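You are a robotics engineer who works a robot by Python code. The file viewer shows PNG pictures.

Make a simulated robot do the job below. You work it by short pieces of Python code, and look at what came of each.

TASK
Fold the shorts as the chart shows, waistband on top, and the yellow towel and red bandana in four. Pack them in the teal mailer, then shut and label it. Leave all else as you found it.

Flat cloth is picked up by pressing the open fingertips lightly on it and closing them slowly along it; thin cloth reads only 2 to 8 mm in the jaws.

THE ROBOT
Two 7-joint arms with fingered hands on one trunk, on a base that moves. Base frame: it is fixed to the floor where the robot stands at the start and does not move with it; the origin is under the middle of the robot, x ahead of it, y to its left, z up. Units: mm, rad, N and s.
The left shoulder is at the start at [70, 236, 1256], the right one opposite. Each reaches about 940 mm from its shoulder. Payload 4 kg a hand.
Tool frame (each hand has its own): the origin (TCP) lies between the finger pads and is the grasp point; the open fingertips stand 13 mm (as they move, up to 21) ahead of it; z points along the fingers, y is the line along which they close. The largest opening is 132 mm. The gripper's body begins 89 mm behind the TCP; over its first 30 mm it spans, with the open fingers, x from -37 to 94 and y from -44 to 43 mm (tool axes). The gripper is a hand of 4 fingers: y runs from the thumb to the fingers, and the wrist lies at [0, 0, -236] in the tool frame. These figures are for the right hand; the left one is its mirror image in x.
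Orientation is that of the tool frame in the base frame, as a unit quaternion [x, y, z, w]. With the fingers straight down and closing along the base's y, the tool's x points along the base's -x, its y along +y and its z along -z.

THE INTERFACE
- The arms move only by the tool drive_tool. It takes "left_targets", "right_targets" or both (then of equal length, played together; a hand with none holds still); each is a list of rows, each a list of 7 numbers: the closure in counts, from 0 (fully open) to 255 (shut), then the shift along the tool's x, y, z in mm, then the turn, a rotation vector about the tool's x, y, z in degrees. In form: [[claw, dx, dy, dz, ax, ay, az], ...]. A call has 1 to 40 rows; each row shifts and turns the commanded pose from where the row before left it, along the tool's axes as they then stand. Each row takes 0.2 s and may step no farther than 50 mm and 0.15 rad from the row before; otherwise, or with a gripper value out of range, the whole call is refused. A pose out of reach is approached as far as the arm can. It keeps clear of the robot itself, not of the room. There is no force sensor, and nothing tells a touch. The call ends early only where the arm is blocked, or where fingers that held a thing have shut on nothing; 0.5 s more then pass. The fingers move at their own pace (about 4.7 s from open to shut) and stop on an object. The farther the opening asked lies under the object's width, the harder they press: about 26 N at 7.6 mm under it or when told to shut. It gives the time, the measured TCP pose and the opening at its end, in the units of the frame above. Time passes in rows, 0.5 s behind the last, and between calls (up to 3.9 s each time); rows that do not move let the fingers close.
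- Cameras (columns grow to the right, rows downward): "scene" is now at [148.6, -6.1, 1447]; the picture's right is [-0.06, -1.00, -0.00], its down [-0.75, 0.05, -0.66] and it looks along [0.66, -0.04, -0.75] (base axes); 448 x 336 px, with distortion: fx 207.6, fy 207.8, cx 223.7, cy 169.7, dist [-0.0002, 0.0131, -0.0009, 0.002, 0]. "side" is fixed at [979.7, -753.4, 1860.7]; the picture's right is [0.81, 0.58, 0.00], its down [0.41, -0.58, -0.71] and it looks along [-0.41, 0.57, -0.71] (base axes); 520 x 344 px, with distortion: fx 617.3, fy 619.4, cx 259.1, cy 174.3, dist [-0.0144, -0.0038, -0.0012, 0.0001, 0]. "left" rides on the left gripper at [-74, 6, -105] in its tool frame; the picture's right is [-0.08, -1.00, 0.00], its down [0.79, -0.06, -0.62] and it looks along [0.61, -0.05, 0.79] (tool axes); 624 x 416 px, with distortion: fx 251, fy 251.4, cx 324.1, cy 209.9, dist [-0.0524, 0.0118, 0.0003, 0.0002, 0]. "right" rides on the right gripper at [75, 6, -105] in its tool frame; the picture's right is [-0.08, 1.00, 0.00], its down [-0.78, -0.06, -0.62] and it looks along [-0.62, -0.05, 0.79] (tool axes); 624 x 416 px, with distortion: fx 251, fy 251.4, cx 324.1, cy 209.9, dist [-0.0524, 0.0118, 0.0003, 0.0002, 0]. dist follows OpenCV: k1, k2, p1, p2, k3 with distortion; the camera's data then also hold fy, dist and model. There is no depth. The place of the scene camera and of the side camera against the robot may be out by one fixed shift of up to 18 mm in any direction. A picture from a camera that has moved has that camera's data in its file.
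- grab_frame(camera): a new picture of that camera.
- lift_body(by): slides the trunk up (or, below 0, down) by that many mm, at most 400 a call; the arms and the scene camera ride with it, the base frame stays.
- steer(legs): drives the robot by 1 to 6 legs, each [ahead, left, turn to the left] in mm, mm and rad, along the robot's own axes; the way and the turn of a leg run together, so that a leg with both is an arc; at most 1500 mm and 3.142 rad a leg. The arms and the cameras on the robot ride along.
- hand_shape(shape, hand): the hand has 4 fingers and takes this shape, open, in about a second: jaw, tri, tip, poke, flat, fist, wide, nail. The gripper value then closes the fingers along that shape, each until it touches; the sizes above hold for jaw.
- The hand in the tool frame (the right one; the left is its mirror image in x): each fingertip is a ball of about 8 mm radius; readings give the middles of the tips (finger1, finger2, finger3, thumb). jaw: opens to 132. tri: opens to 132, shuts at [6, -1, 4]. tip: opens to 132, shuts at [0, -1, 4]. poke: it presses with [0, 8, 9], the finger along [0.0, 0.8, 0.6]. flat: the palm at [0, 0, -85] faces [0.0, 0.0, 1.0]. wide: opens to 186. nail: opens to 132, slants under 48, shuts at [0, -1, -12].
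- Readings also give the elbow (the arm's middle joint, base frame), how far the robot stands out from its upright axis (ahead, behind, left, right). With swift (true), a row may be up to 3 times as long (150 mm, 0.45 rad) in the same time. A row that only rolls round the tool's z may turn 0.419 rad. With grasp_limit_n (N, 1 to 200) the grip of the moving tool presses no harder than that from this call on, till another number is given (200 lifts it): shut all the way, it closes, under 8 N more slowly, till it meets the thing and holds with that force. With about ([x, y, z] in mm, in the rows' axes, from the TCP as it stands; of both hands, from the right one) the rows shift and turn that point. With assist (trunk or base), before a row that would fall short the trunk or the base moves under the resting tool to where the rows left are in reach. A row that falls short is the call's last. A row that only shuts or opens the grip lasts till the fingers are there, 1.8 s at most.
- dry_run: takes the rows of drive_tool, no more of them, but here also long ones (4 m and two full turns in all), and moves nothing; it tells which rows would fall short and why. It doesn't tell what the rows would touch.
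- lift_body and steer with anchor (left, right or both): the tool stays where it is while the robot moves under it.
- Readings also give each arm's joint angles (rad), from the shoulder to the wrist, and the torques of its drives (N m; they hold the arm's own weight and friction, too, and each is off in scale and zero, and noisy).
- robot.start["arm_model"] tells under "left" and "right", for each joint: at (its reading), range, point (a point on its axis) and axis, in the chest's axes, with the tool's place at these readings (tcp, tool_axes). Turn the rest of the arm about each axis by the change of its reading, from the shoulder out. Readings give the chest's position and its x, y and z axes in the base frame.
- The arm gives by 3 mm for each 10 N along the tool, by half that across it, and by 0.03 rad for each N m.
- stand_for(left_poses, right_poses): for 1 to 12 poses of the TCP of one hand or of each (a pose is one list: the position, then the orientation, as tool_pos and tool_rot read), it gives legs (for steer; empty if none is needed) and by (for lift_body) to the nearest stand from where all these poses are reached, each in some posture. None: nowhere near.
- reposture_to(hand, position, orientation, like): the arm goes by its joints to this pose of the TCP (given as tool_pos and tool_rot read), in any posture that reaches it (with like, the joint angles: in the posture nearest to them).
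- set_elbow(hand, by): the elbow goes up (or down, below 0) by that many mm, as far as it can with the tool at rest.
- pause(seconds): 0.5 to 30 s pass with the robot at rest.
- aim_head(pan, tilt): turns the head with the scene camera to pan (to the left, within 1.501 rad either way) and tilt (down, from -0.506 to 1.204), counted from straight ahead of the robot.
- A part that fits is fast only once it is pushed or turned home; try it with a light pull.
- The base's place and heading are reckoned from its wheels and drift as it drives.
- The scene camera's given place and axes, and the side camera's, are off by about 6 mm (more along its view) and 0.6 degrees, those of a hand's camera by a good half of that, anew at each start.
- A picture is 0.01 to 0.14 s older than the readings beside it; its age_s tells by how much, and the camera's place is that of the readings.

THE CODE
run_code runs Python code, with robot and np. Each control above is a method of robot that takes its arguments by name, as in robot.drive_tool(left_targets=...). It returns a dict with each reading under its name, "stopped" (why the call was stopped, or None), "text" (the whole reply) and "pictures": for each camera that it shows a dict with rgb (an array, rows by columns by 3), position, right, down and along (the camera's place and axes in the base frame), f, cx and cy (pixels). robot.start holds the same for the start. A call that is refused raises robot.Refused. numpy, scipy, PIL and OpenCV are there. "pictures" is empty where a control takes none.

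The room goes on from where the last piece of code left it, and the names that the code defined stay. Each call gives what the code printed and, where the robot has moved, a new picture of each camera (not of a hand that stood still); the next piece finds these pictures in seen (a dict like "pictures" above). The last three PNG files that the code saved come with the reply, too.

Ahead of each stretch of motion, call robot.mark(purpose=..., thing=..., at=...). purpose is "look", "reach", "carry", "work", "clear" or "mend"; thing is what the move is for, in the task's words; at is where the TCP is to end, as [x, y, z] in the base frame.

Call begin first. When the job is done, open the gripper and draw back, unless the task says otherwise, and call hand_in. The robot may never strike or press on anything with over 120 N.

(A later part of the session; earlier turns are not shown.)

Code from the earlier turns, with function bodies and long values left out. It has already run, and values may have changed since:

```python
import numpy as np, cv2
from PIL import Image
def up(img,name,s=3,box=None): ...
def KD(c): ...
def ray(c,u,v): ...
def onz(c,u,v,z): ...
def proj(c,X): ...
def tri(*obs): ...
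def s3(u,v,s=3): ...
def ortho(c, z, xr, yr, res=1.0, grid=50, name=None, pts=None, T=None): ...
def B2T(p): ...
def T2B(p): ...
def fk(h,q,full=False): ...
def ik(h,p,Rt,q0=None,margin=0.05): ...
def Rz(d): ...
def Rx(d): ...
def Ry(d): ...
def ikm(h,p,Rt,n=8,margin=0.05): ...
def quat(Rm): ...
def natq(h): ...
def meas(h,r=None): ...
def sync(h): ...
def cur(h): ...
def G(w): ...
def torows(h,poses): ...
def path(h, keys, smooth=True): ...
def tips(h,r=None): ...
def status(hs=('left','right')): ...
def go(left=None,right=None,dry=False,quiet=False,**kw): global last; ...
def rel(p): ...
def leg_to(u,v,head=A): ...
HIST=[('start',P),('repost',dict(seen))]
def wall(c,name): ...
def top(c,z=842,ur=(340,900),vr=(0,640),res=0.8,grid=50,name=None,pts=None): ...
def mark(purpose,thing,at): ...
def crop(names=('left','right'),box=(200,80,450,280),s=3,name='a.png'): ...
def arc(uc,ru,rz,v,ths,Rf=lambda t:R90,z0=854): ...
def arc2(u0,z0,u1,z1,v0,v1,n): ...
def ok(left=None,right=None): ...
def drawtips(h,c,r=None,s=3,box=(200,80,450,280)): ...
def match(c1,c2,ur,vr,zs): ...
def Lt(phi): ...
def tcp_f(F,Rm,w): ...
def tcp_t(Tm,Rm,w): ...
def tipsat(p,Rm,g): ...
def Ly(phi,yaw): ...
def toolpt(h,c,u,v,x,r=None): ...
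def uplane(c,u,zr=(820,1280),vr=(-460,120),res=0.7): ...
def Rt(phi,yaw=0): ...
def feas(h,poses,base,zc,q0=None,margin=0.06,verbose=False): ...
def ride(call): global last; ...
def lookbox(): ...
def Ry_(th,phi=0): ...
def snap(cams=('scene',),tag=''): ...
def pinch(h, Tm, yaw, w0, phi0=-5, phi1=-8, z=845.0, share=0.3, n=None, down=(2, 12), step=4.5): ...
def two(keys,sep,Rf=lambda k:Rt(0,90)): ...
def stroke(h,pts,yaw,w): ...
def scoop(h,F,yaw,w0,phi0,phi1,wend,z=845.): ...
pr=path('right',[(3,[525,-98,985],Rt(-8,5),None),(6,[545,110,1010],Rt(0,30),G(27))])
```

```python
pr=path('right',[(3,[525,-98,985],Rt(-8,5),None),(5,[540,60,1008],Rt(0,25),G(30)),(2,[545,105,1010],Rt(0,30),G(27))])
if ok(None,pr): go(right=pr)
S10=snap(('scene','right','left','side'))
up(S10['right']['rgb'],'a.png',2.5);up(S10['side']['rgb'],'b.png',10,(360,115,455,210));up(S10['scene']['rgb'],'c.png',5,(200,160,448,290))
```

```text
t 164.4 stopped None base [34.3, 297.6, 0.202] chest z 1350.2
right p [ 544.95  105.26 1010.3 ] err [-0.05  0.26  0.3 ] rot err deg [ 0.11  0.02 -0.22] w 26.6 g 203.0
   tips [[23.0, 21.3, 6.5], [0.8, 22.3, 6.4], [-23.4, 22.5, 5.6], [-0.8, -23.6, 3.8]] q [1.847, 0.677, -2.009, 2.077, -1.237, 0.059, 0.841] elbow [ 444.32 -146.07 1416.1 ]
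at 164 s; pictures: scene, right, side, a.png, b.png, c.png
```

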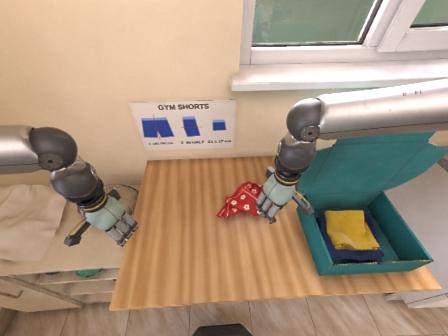

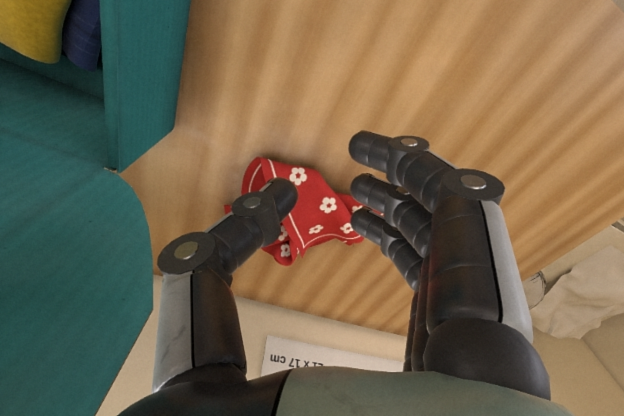

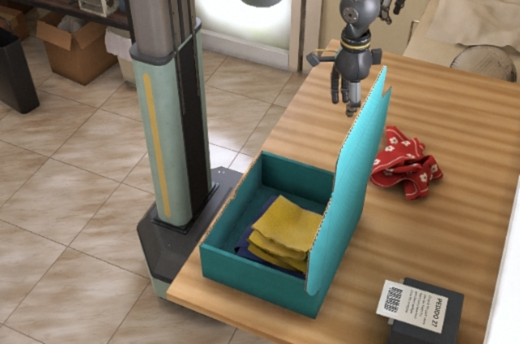

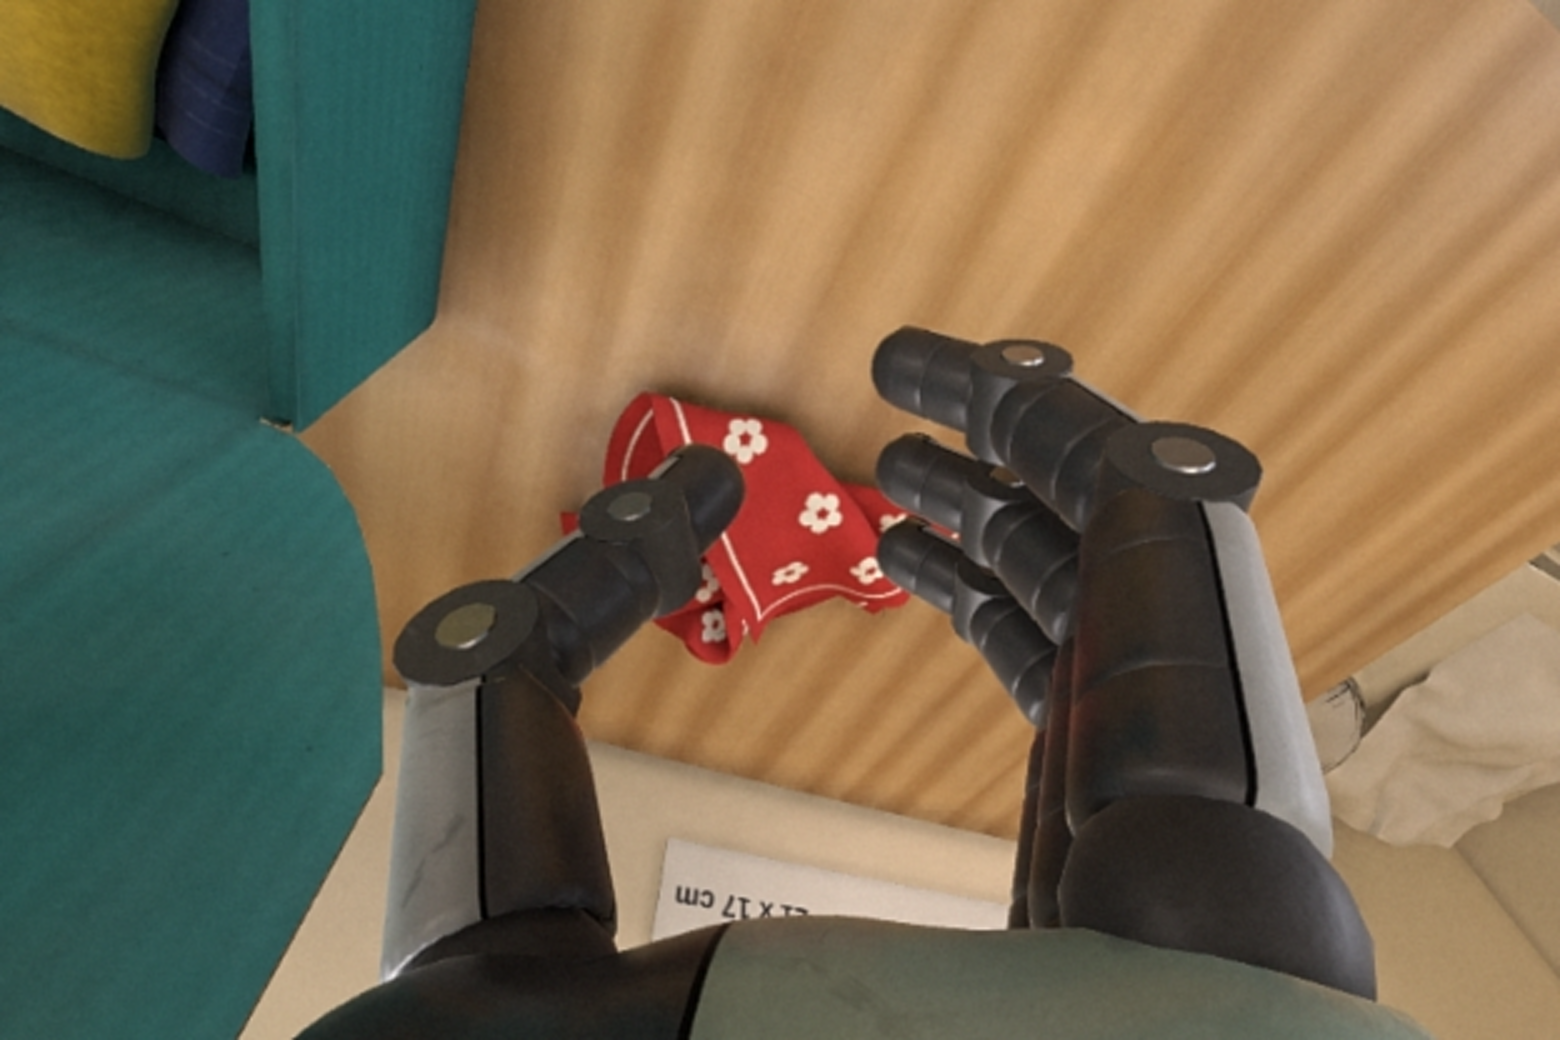

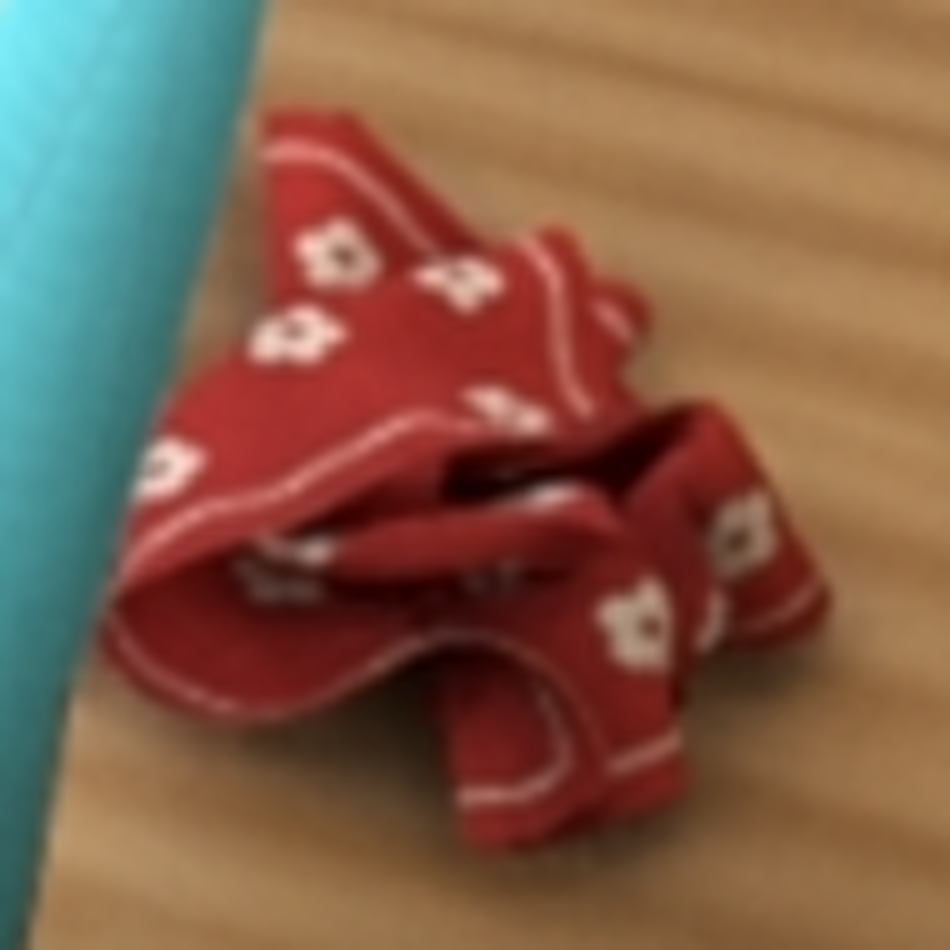

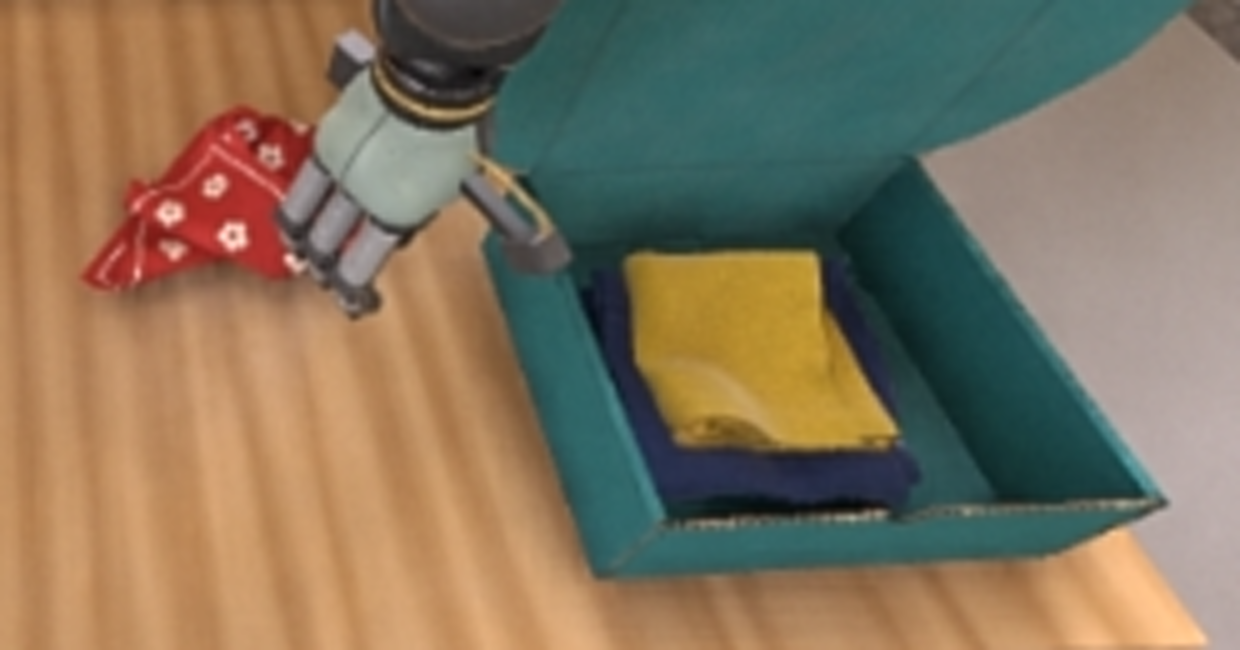

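```python
def cr(u,v,s,x0,y0): return ((u+.5)/s-.5+x0,(v+.5)/s-.5+y0)
r_,s_,d_=S10['right'],S10['scene'],S10['side']
def T3(*o):
    X,e=tri(*o);return B2T(X),e
print('white corner',T3((r_,*cr(760,622,2.5,0,0)),(s_,*cr(213,137,5,200,160))),T3((r_,*cr(760,622,2.5,0,0)),(d_,*cr(420,412,10,360,115))),T3((r_,*cr(760,622,2.5,0,0)),(d_,*cr(590,415,10,360,115))))
print('flower1',T3((r_,*cr(789,573,2.5,0,0)),(s_,*cr(215,186,5,200,160))),T3((r_,*cr(789,573,2.5,0,0)),(d_,*cr(505,410,10,360,115))))
print('flower2',T3((r_,*cr(821,512,2.5,0,0)),(s_,*cr(232,236,5,200,160))),T3((r_,*cr(821,512,2.5,0,0)),(d_,*cr(297,335,10,360,115))))
print('flower3',T3((r_,*cr(868,570,2.5,0,0)),(s_,*cr(170,212,5,200,160))),T3((r_,*cr(868,570,2.5,0,0)),(d_,*cr(460,280,10,360,115))))
ims=[]
for tag,D in HIST[::-1]:
    for cam in ('left','right'):
        if cam in D:
            im=D[cam]['rgb'].astype(int);m=(im[...,0]>1.9*im[...,1])&(im[...,0]>90)
            ims.append((int(m.sum()),cam,D[cam]))
k=[i for i in range(len(ims)) if ims[i][0]>3500][:6]
print([(i,ims[i][0],ims[i][1]) for i in k])
out=[]
for i in k:
    uv=proj(ims[i][2],T2B([700,170,860.]))[0].astype(int);x0=int(np.clip(uv[0]-110,0,624-220));y0=int(np.clip(uv[1]-90,0,416-180))
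    out.append(cv2.resize(ims[i][2]['rgb'][y0:y0+180,x0:x0+220],None,fx=2.6,fy=2.6,interpolation=cv2.INTER_CUBIC))
Image.fromarray(np.vstack([np.hstack(out[:3]),np.hstack(out[3:6])])).save('a.png')
```

```text
white corner (array([758.43, 170.32, 840.78]), [2.2, 2.2]) (array([691.77, 143.57, 892.9 ]), [10.1, 10.1]) (array([721.89, 160.04, 876.39]), [2.2, 2.2])
flower1 (array([716.22, 172.72, 833.44]), [0.5, 0.5]) (array([699.98, 168.66, 858.85]), [5.8, 5.8])
flower2 (array([661.3 , 166.91, 843.1 ]), [1.8, 1.8]) (array([648.73, 163.51, 867.89]), [6.6, 6.6])
flower3 (array([689.61, 212.28, 839.15]), [0.9, 0.9]) (array([679.02, 207.95, 859.16]), [6.2, 6.2])
[(1, 5009, 'right'), (2, 7741, 'right'), (4, 4334, 'right'), (5, 4409, 'right'), (6, 4347, 'right'), (9, 3789, 'left')]
at 164 s; pictures: a.png
```

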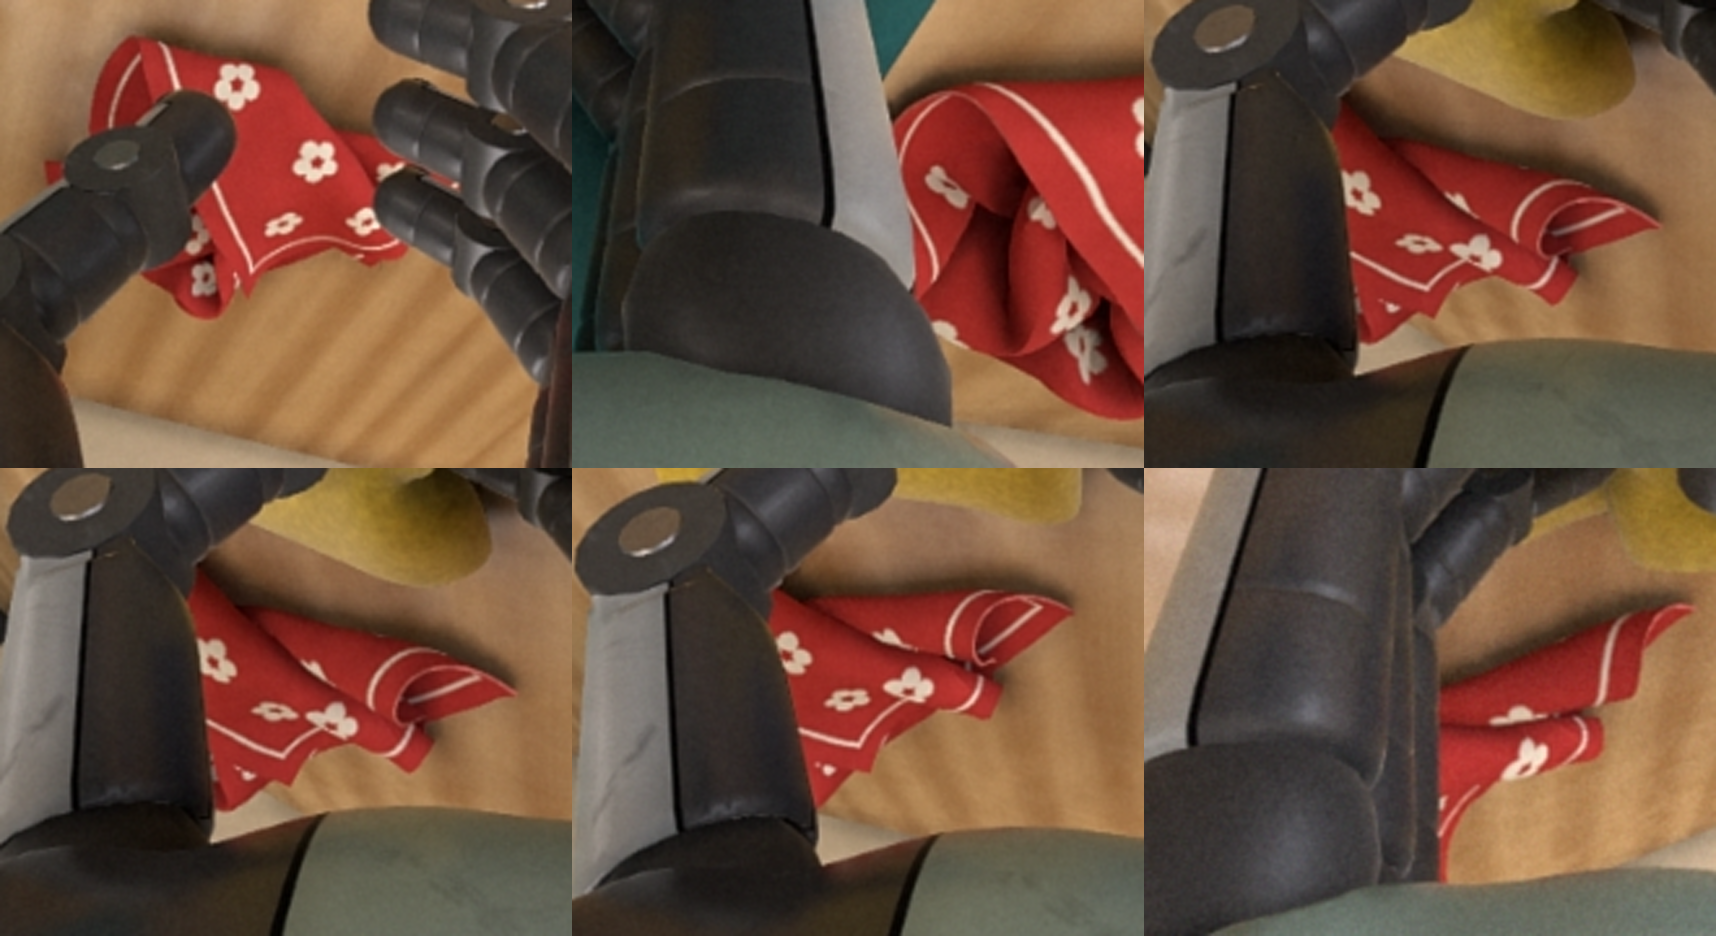

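```python
mark('reach','red bandana (top corner)',[735,165,885.])
pr=path('right',[(5,[650,160,985],Rt(0,65),None),(5,[735,165,925],Rt(0,95),G(27))])
if ok(None,pr): go(right=pr)
S11=snap(('right','left','side'))
up(S11['right']['rgb'],'a.png',3.5,(130,0,530,300));print(tips('right'))
```

```text
t 167.0 stopped None base [34.3, 297.6, 0.202] chest z 1350.6
right p [734.71 165.11 926.1 ] err [-0.29  0.11  1.1 ] rot err deg [-0.26 -0.23 -0.13] w 26.5 g 203.0
   tips [[23.0, 21.3, 6.5], [0.8, 22.3, 6.4], [-23.4, 22.5, 5.6], [-0.8, -23.6, 3.8]] q [1.667, 0.155, -2.232, 1.101, -1.016, 0.354, -0.639] elbow [ 511.07   19.88 1364.9 ]
[[715.46 140.36 919.63]
 [712.58 162.39 919.62]
 [710.32 186.49 920.31]
 [758.17 167.89 922.38]]
at 167 s; pictures: scene, right, side, a.png
```

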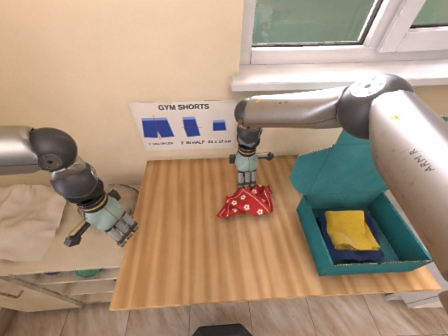

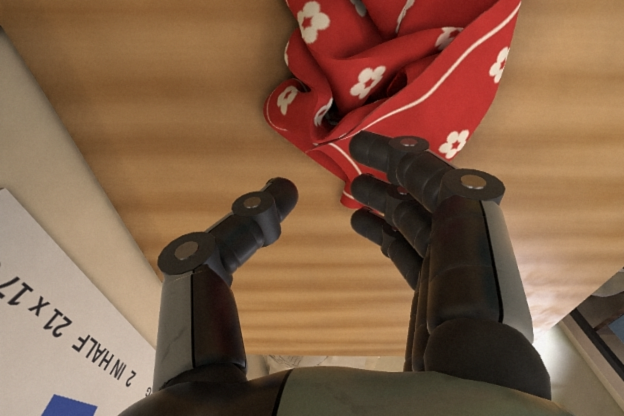

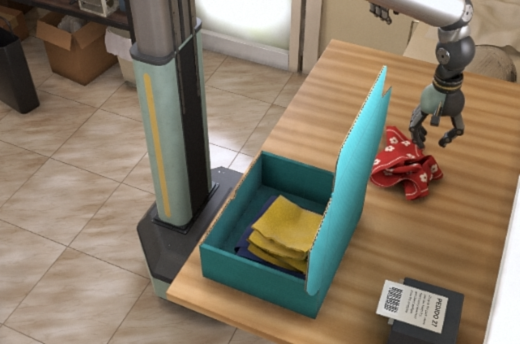

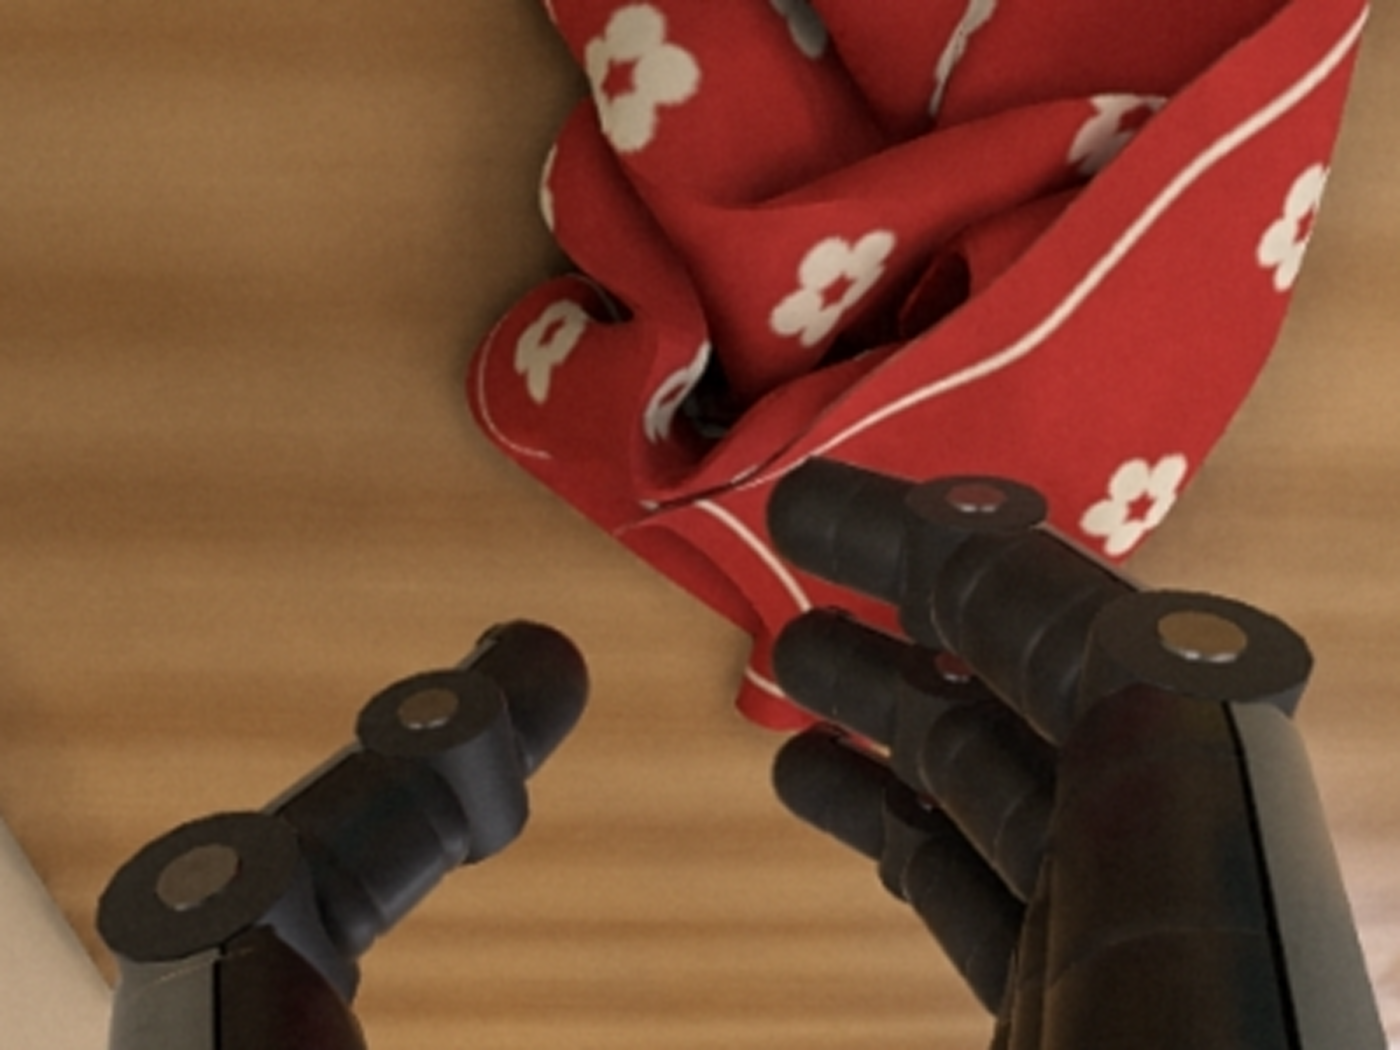

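```python
r2=S11['right']
print('tip',T3((r_,*cr(757,642,2.5,0,0)),(r2,*cr(618,533,3.5,130,0))))
print('white',T3((r_,*cr(760,622,2.5,0,0)),(r2,*cr(695,497,3.5,130,0))))
print('flower2',T3((r_,*cr(821,512,2.5,0,0)),(r2,*cr(1138,508,3.5,130,0))))
print('ridge flower',T3((r_,*cr(712,628,2.5,0,0)),(r2,*cr(672,400,3.5,130,0))))
print('far loop',T3((r_,*cr(712,628,2.5,0,0)),(r2,*cr(550,340,3.5,130,0))))
up(r2['rgb'],'a.png',10,(270,90,390,190));up(r_['rgb'],'b.png',10,(255,195,375,280))
print(B2T(r2['position']))
```

```text
tip (array([747.  , 167.4 , 865.95]), [0.6, 0.6])
white (array([731.57, 161.73, 864.11]), [0.7, 0.7])
flower2 (array([643.26, 159.5 , 867.2 ]), [0.9, 0.9])
ridge flower (array([736.01, 137.04, 876.21]), [1.2, 1.2])
far loop (array([759.88, 137.92, 852.96]), [3.8, 3.8])
[ 734.33   91.43 1031.6 ]
at 167 s; pictures: a.png, b.png
```

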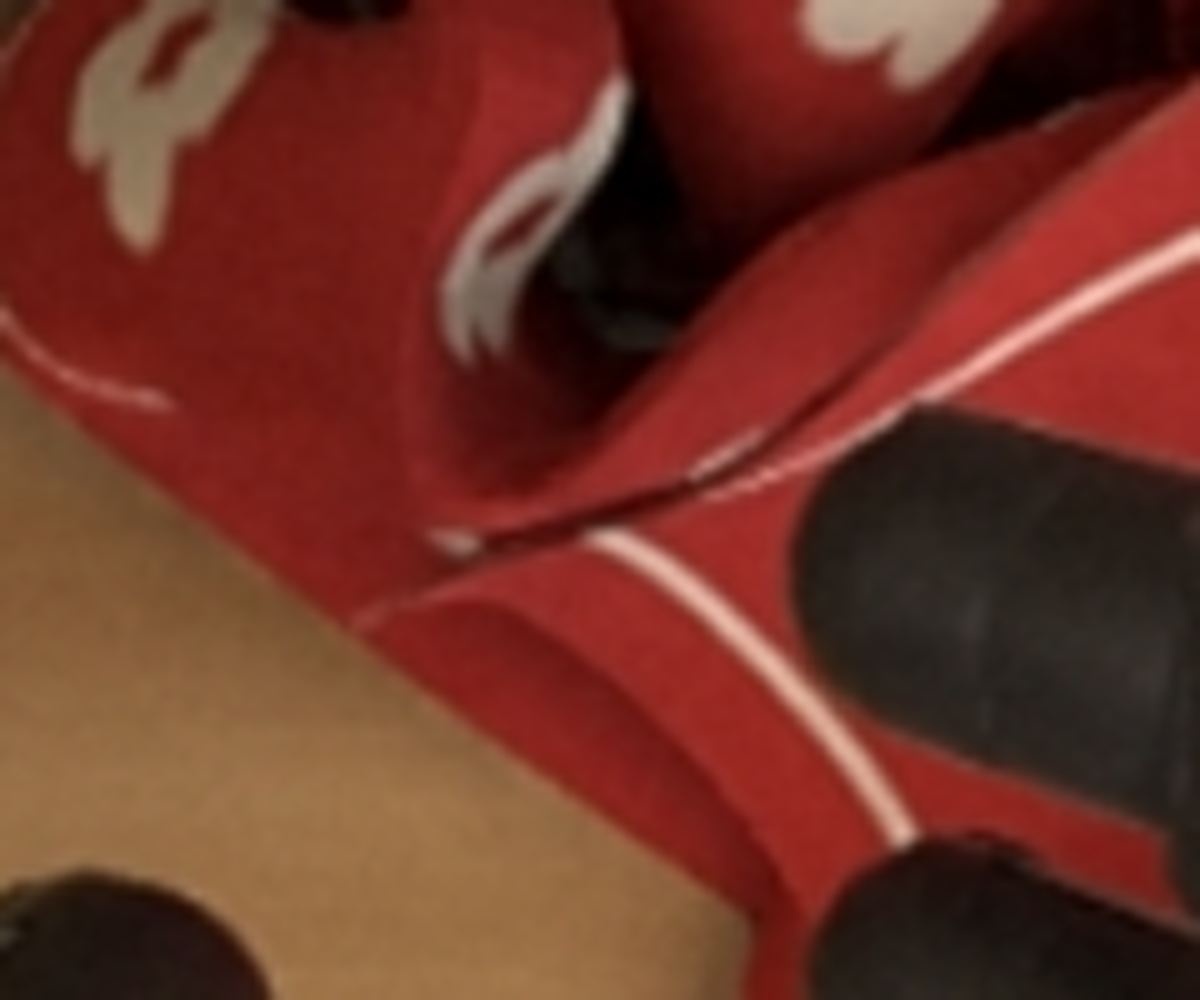

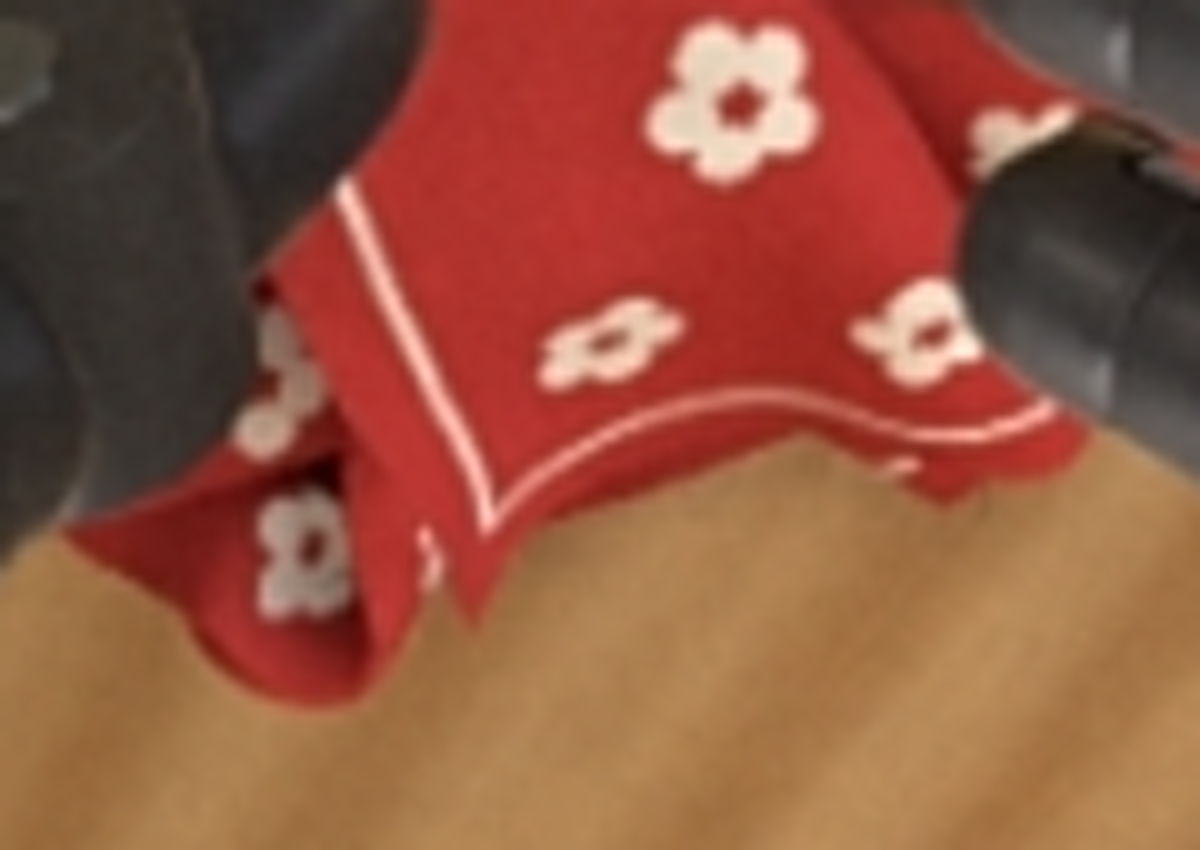

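```python
def byends(Tm,F,):
    # pose and closure for a thumb centre Tm and a middle-finger centre F
    Tm=np.array(Tm,float);F=np.array(F,float);d=F-Tm;D=np.linalg.norm(d)
    yaw=np.degrees(np.arctan2(-d[0],d[1]));phi=-np.degrees(np.arcsin(d[2]/D))-np.degrees(1.5/D);w=max(D-18,0)
    Rm=Rt(phi,yaw);return (tcp_t(Tm,Rm,w),Rm,G(w))
Rm=Rt(-9,103)
pr=path('right',[(3,tcp_t([766,173,872],Rm,34),Rm,G(34)),(2,tcp_t([762,172,859],Rm,34),Rm,G(34))])
pr+=[(tcp_t([757,171,858.5],Rm,29),Rm,G(29)),(tcp_t([752,170,858.5],Rm,24),Rm,G(24))]
if ok(None,pr): go(right=pr)
print(tips('right'));_=crop(('right',),box=(200,70,450,280),s=4)
```

```text
t 169.7 stopped None base [34.3, 297.5, 0.202] chest z 1350.2
right p [732.03 164.54 865.7 ] err [ 0.19 -0.8   0.38] rot err deg [-0.04 -0.03 -0.3 ] w 20.0 g 209.0
   tips [[23.2, 16.5, 4.2], [0.8, 17.1, 4.5], [-23.1, 15.6, 4.0], [-0.2, -15.3, 2.0]] q [1.414, -0.126, -2.396, 0.452, -1.15, 0.689, -1.056] elbow [ 498.06  114.55 1274.  ]
[[720.6  138.18 864.14]
 [715.05 159.89 863.92]
 [711.31 183.55 864.17]
 [746.43 167.99 861.34]]
at 170 s; pictures: scene, right, side, a.png
```

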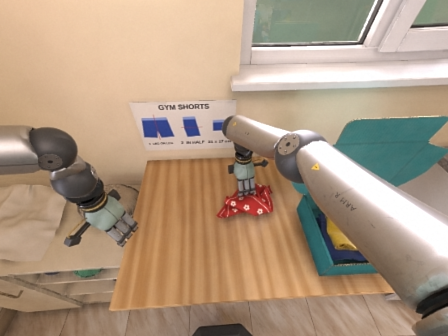

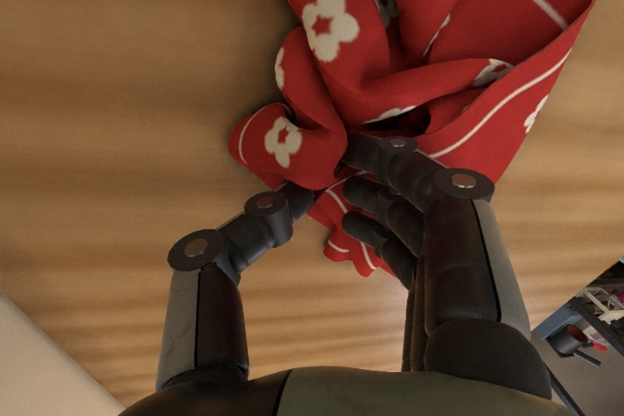

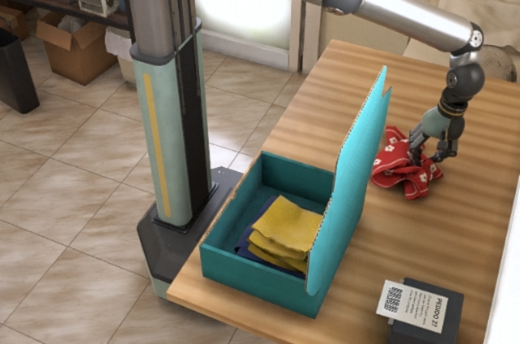

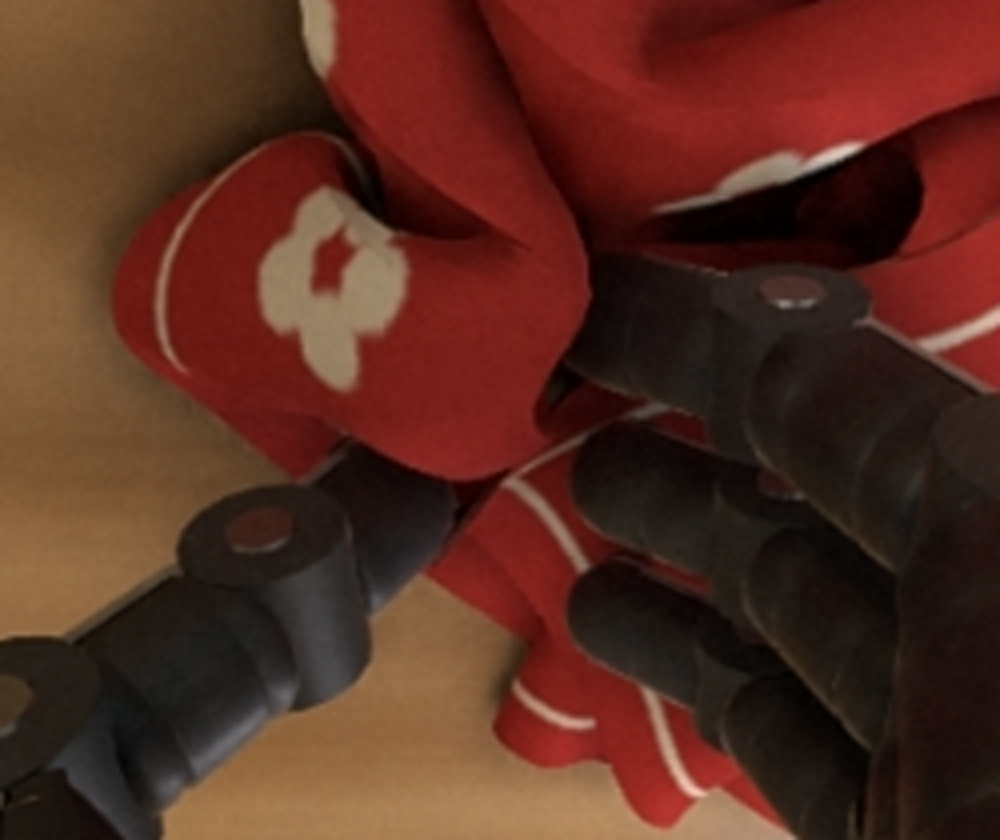

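```python
pr=[(tcp_t(p,Rm,max(w,3)),Rm,G(w)) for p,w in (([747,171,856],19),([742,170,856],14),([738,169,857],9),([735,168,858],4),([734,168,859],0),([734,168,859],0))]
go(right=pr,grasp_limit_n=10);_=crop(('right',),box=(200,70,450,280),s=4,name='b.png')
pr=path('right',[(4,[712,170,905],Rt(-3,103),255)])
go(right=pr,grasp_limit_n=10);_=crop(('right',),box=(200,70,450,280),s=4)
```

```text
t 171.6 stopped None base [34.3, 297.5, 0.202] chest z 1350.2
right p [723.26 164.13 864.3 ] err [-0.68 -1.55  0.12] rot err deg [-0.04 -0.03 -0.3 ] w 6.8 g 255.0
   tips [[23.3, 7.4, 4.3], [-0.2, 12.1, 3.5], [-23.1, 8.9, 2.5], [-0.4, -6.1, 0.1]] q [1.431, -0.065, -2.278, 0.56, -1.182, 0.564, -1.056] elbow [ 503.29   96.08 1282.  ]
t 173.6 stopped None base [34.3, 297.6, 0.202] chest z 1350.5
right p [709.57 168.52 905.7 ] err [-2.43 -1.48  0.7 ] rot err deg [-0.26  0.06 -0.3 ] w 0.0 g 255.0
   tips [[23.6, 3.7, 3.8], [-0.1, 13.2, 5.6], [-22.5, 3.8, 3.3], [0.0, -5.3, 1.9]] q [1.534, 0.19, -2.007, 1.051, -1.206, 0.211, -0.895] elbow [ 509.26   12.19 1324.9 ]
at 174 s; pictures: scene, right, side, b.png, a.png
```

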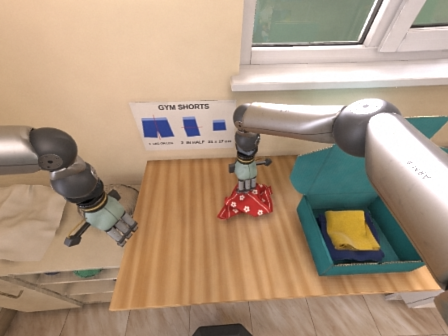

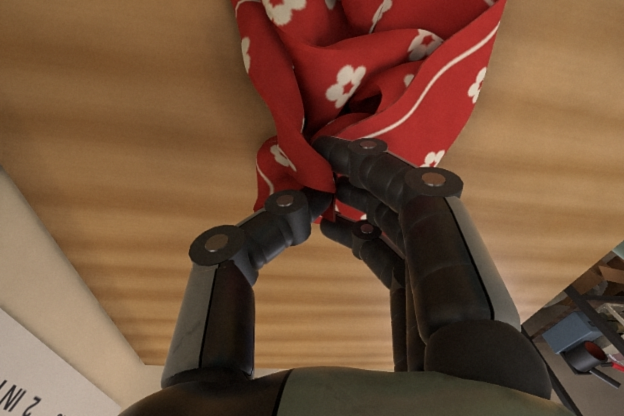

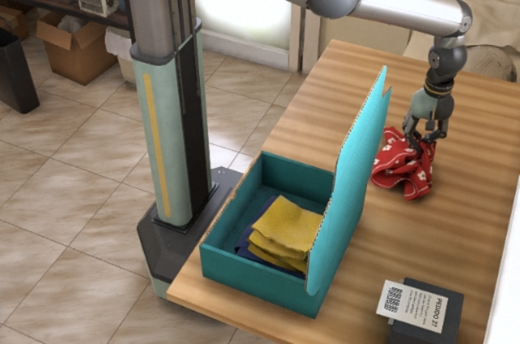

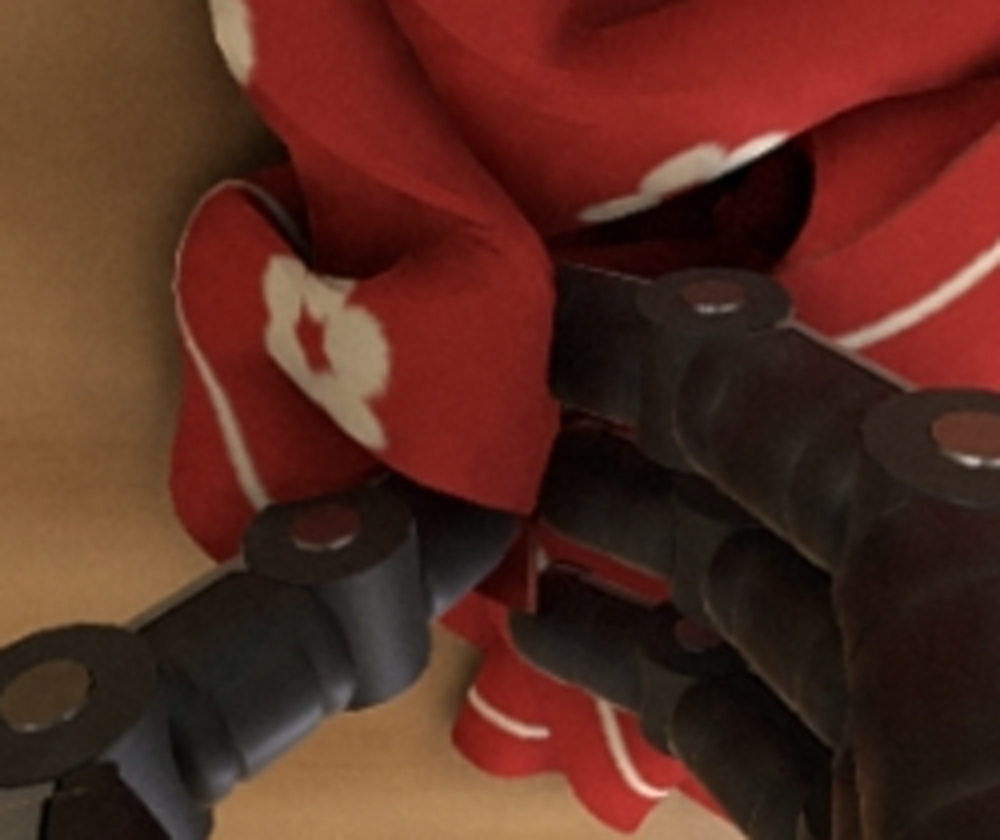

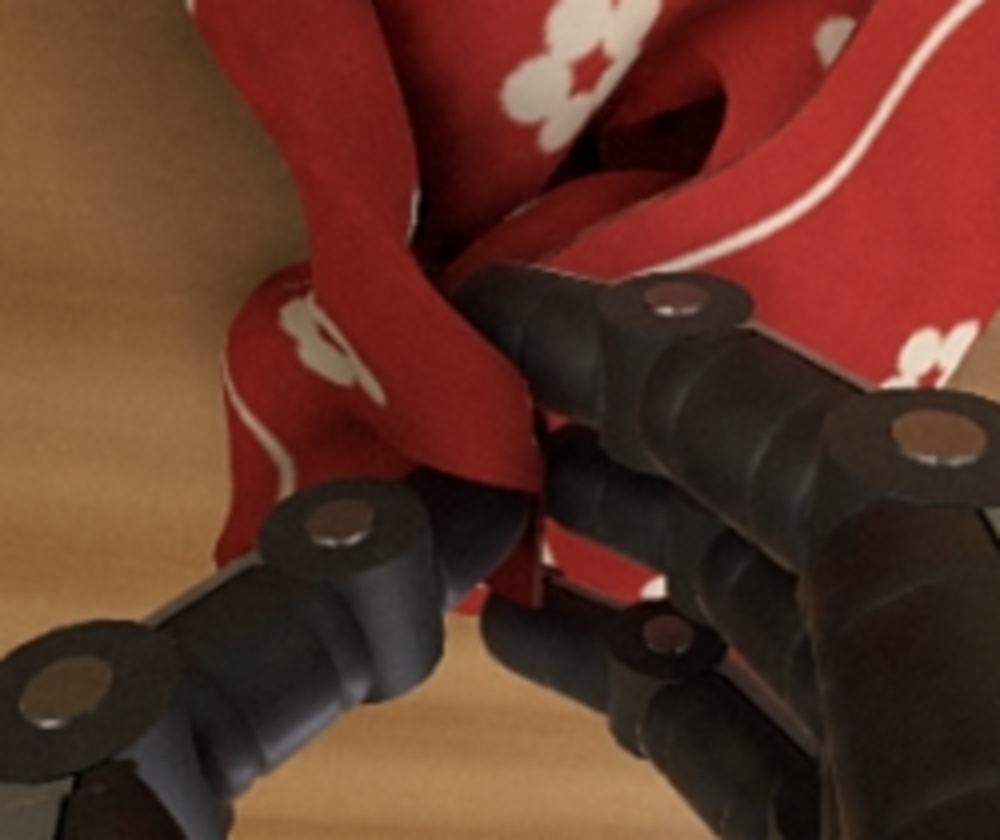

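```python
mark('work','red bandana (shake out)',[560,230,1100.])
pr=path('right',[(4,[670,190,1000],Rt(0,100),255),(5,[570,230,1100],Rt(0,90),255)])
if ok(None,pr): go(right=pr,grasp_limit_n=10)
S12=snap(('scene','left','right','side'))
up(S12['scene']['rgb'],'a.png',7,(160,130,320,290));up(S12['side']['rgb'],'b.png',7,(290,20,450,190));up(S12['right']['rgb'],'c.png',3.5,(180,30,480,300))
```

```text
t 176.9 stopped None base [34.3, 297.5, 0.202] chest z 1350.5
right p [ 569.35  230.31 1100.5 ] err [-0.65  0.31  0.5 ] rot err deg [-0.25 -0.06 -0.04] w 0.0 g 255.0
   tips [[23.3, 2.5, 3.8], [-0.1, 13.2, 5.6], [-23.3, 3.2, 2.9], [0.0, -5.3, 1.9]] q [2.039, 0.318, -1.95, 1.899, -1.218, 0.344, -0.014] elbow [ 471.58  -31.22 1493.8 ]
at 177 s; pictures: scene, right, side, a.png, b.png, c.png
```

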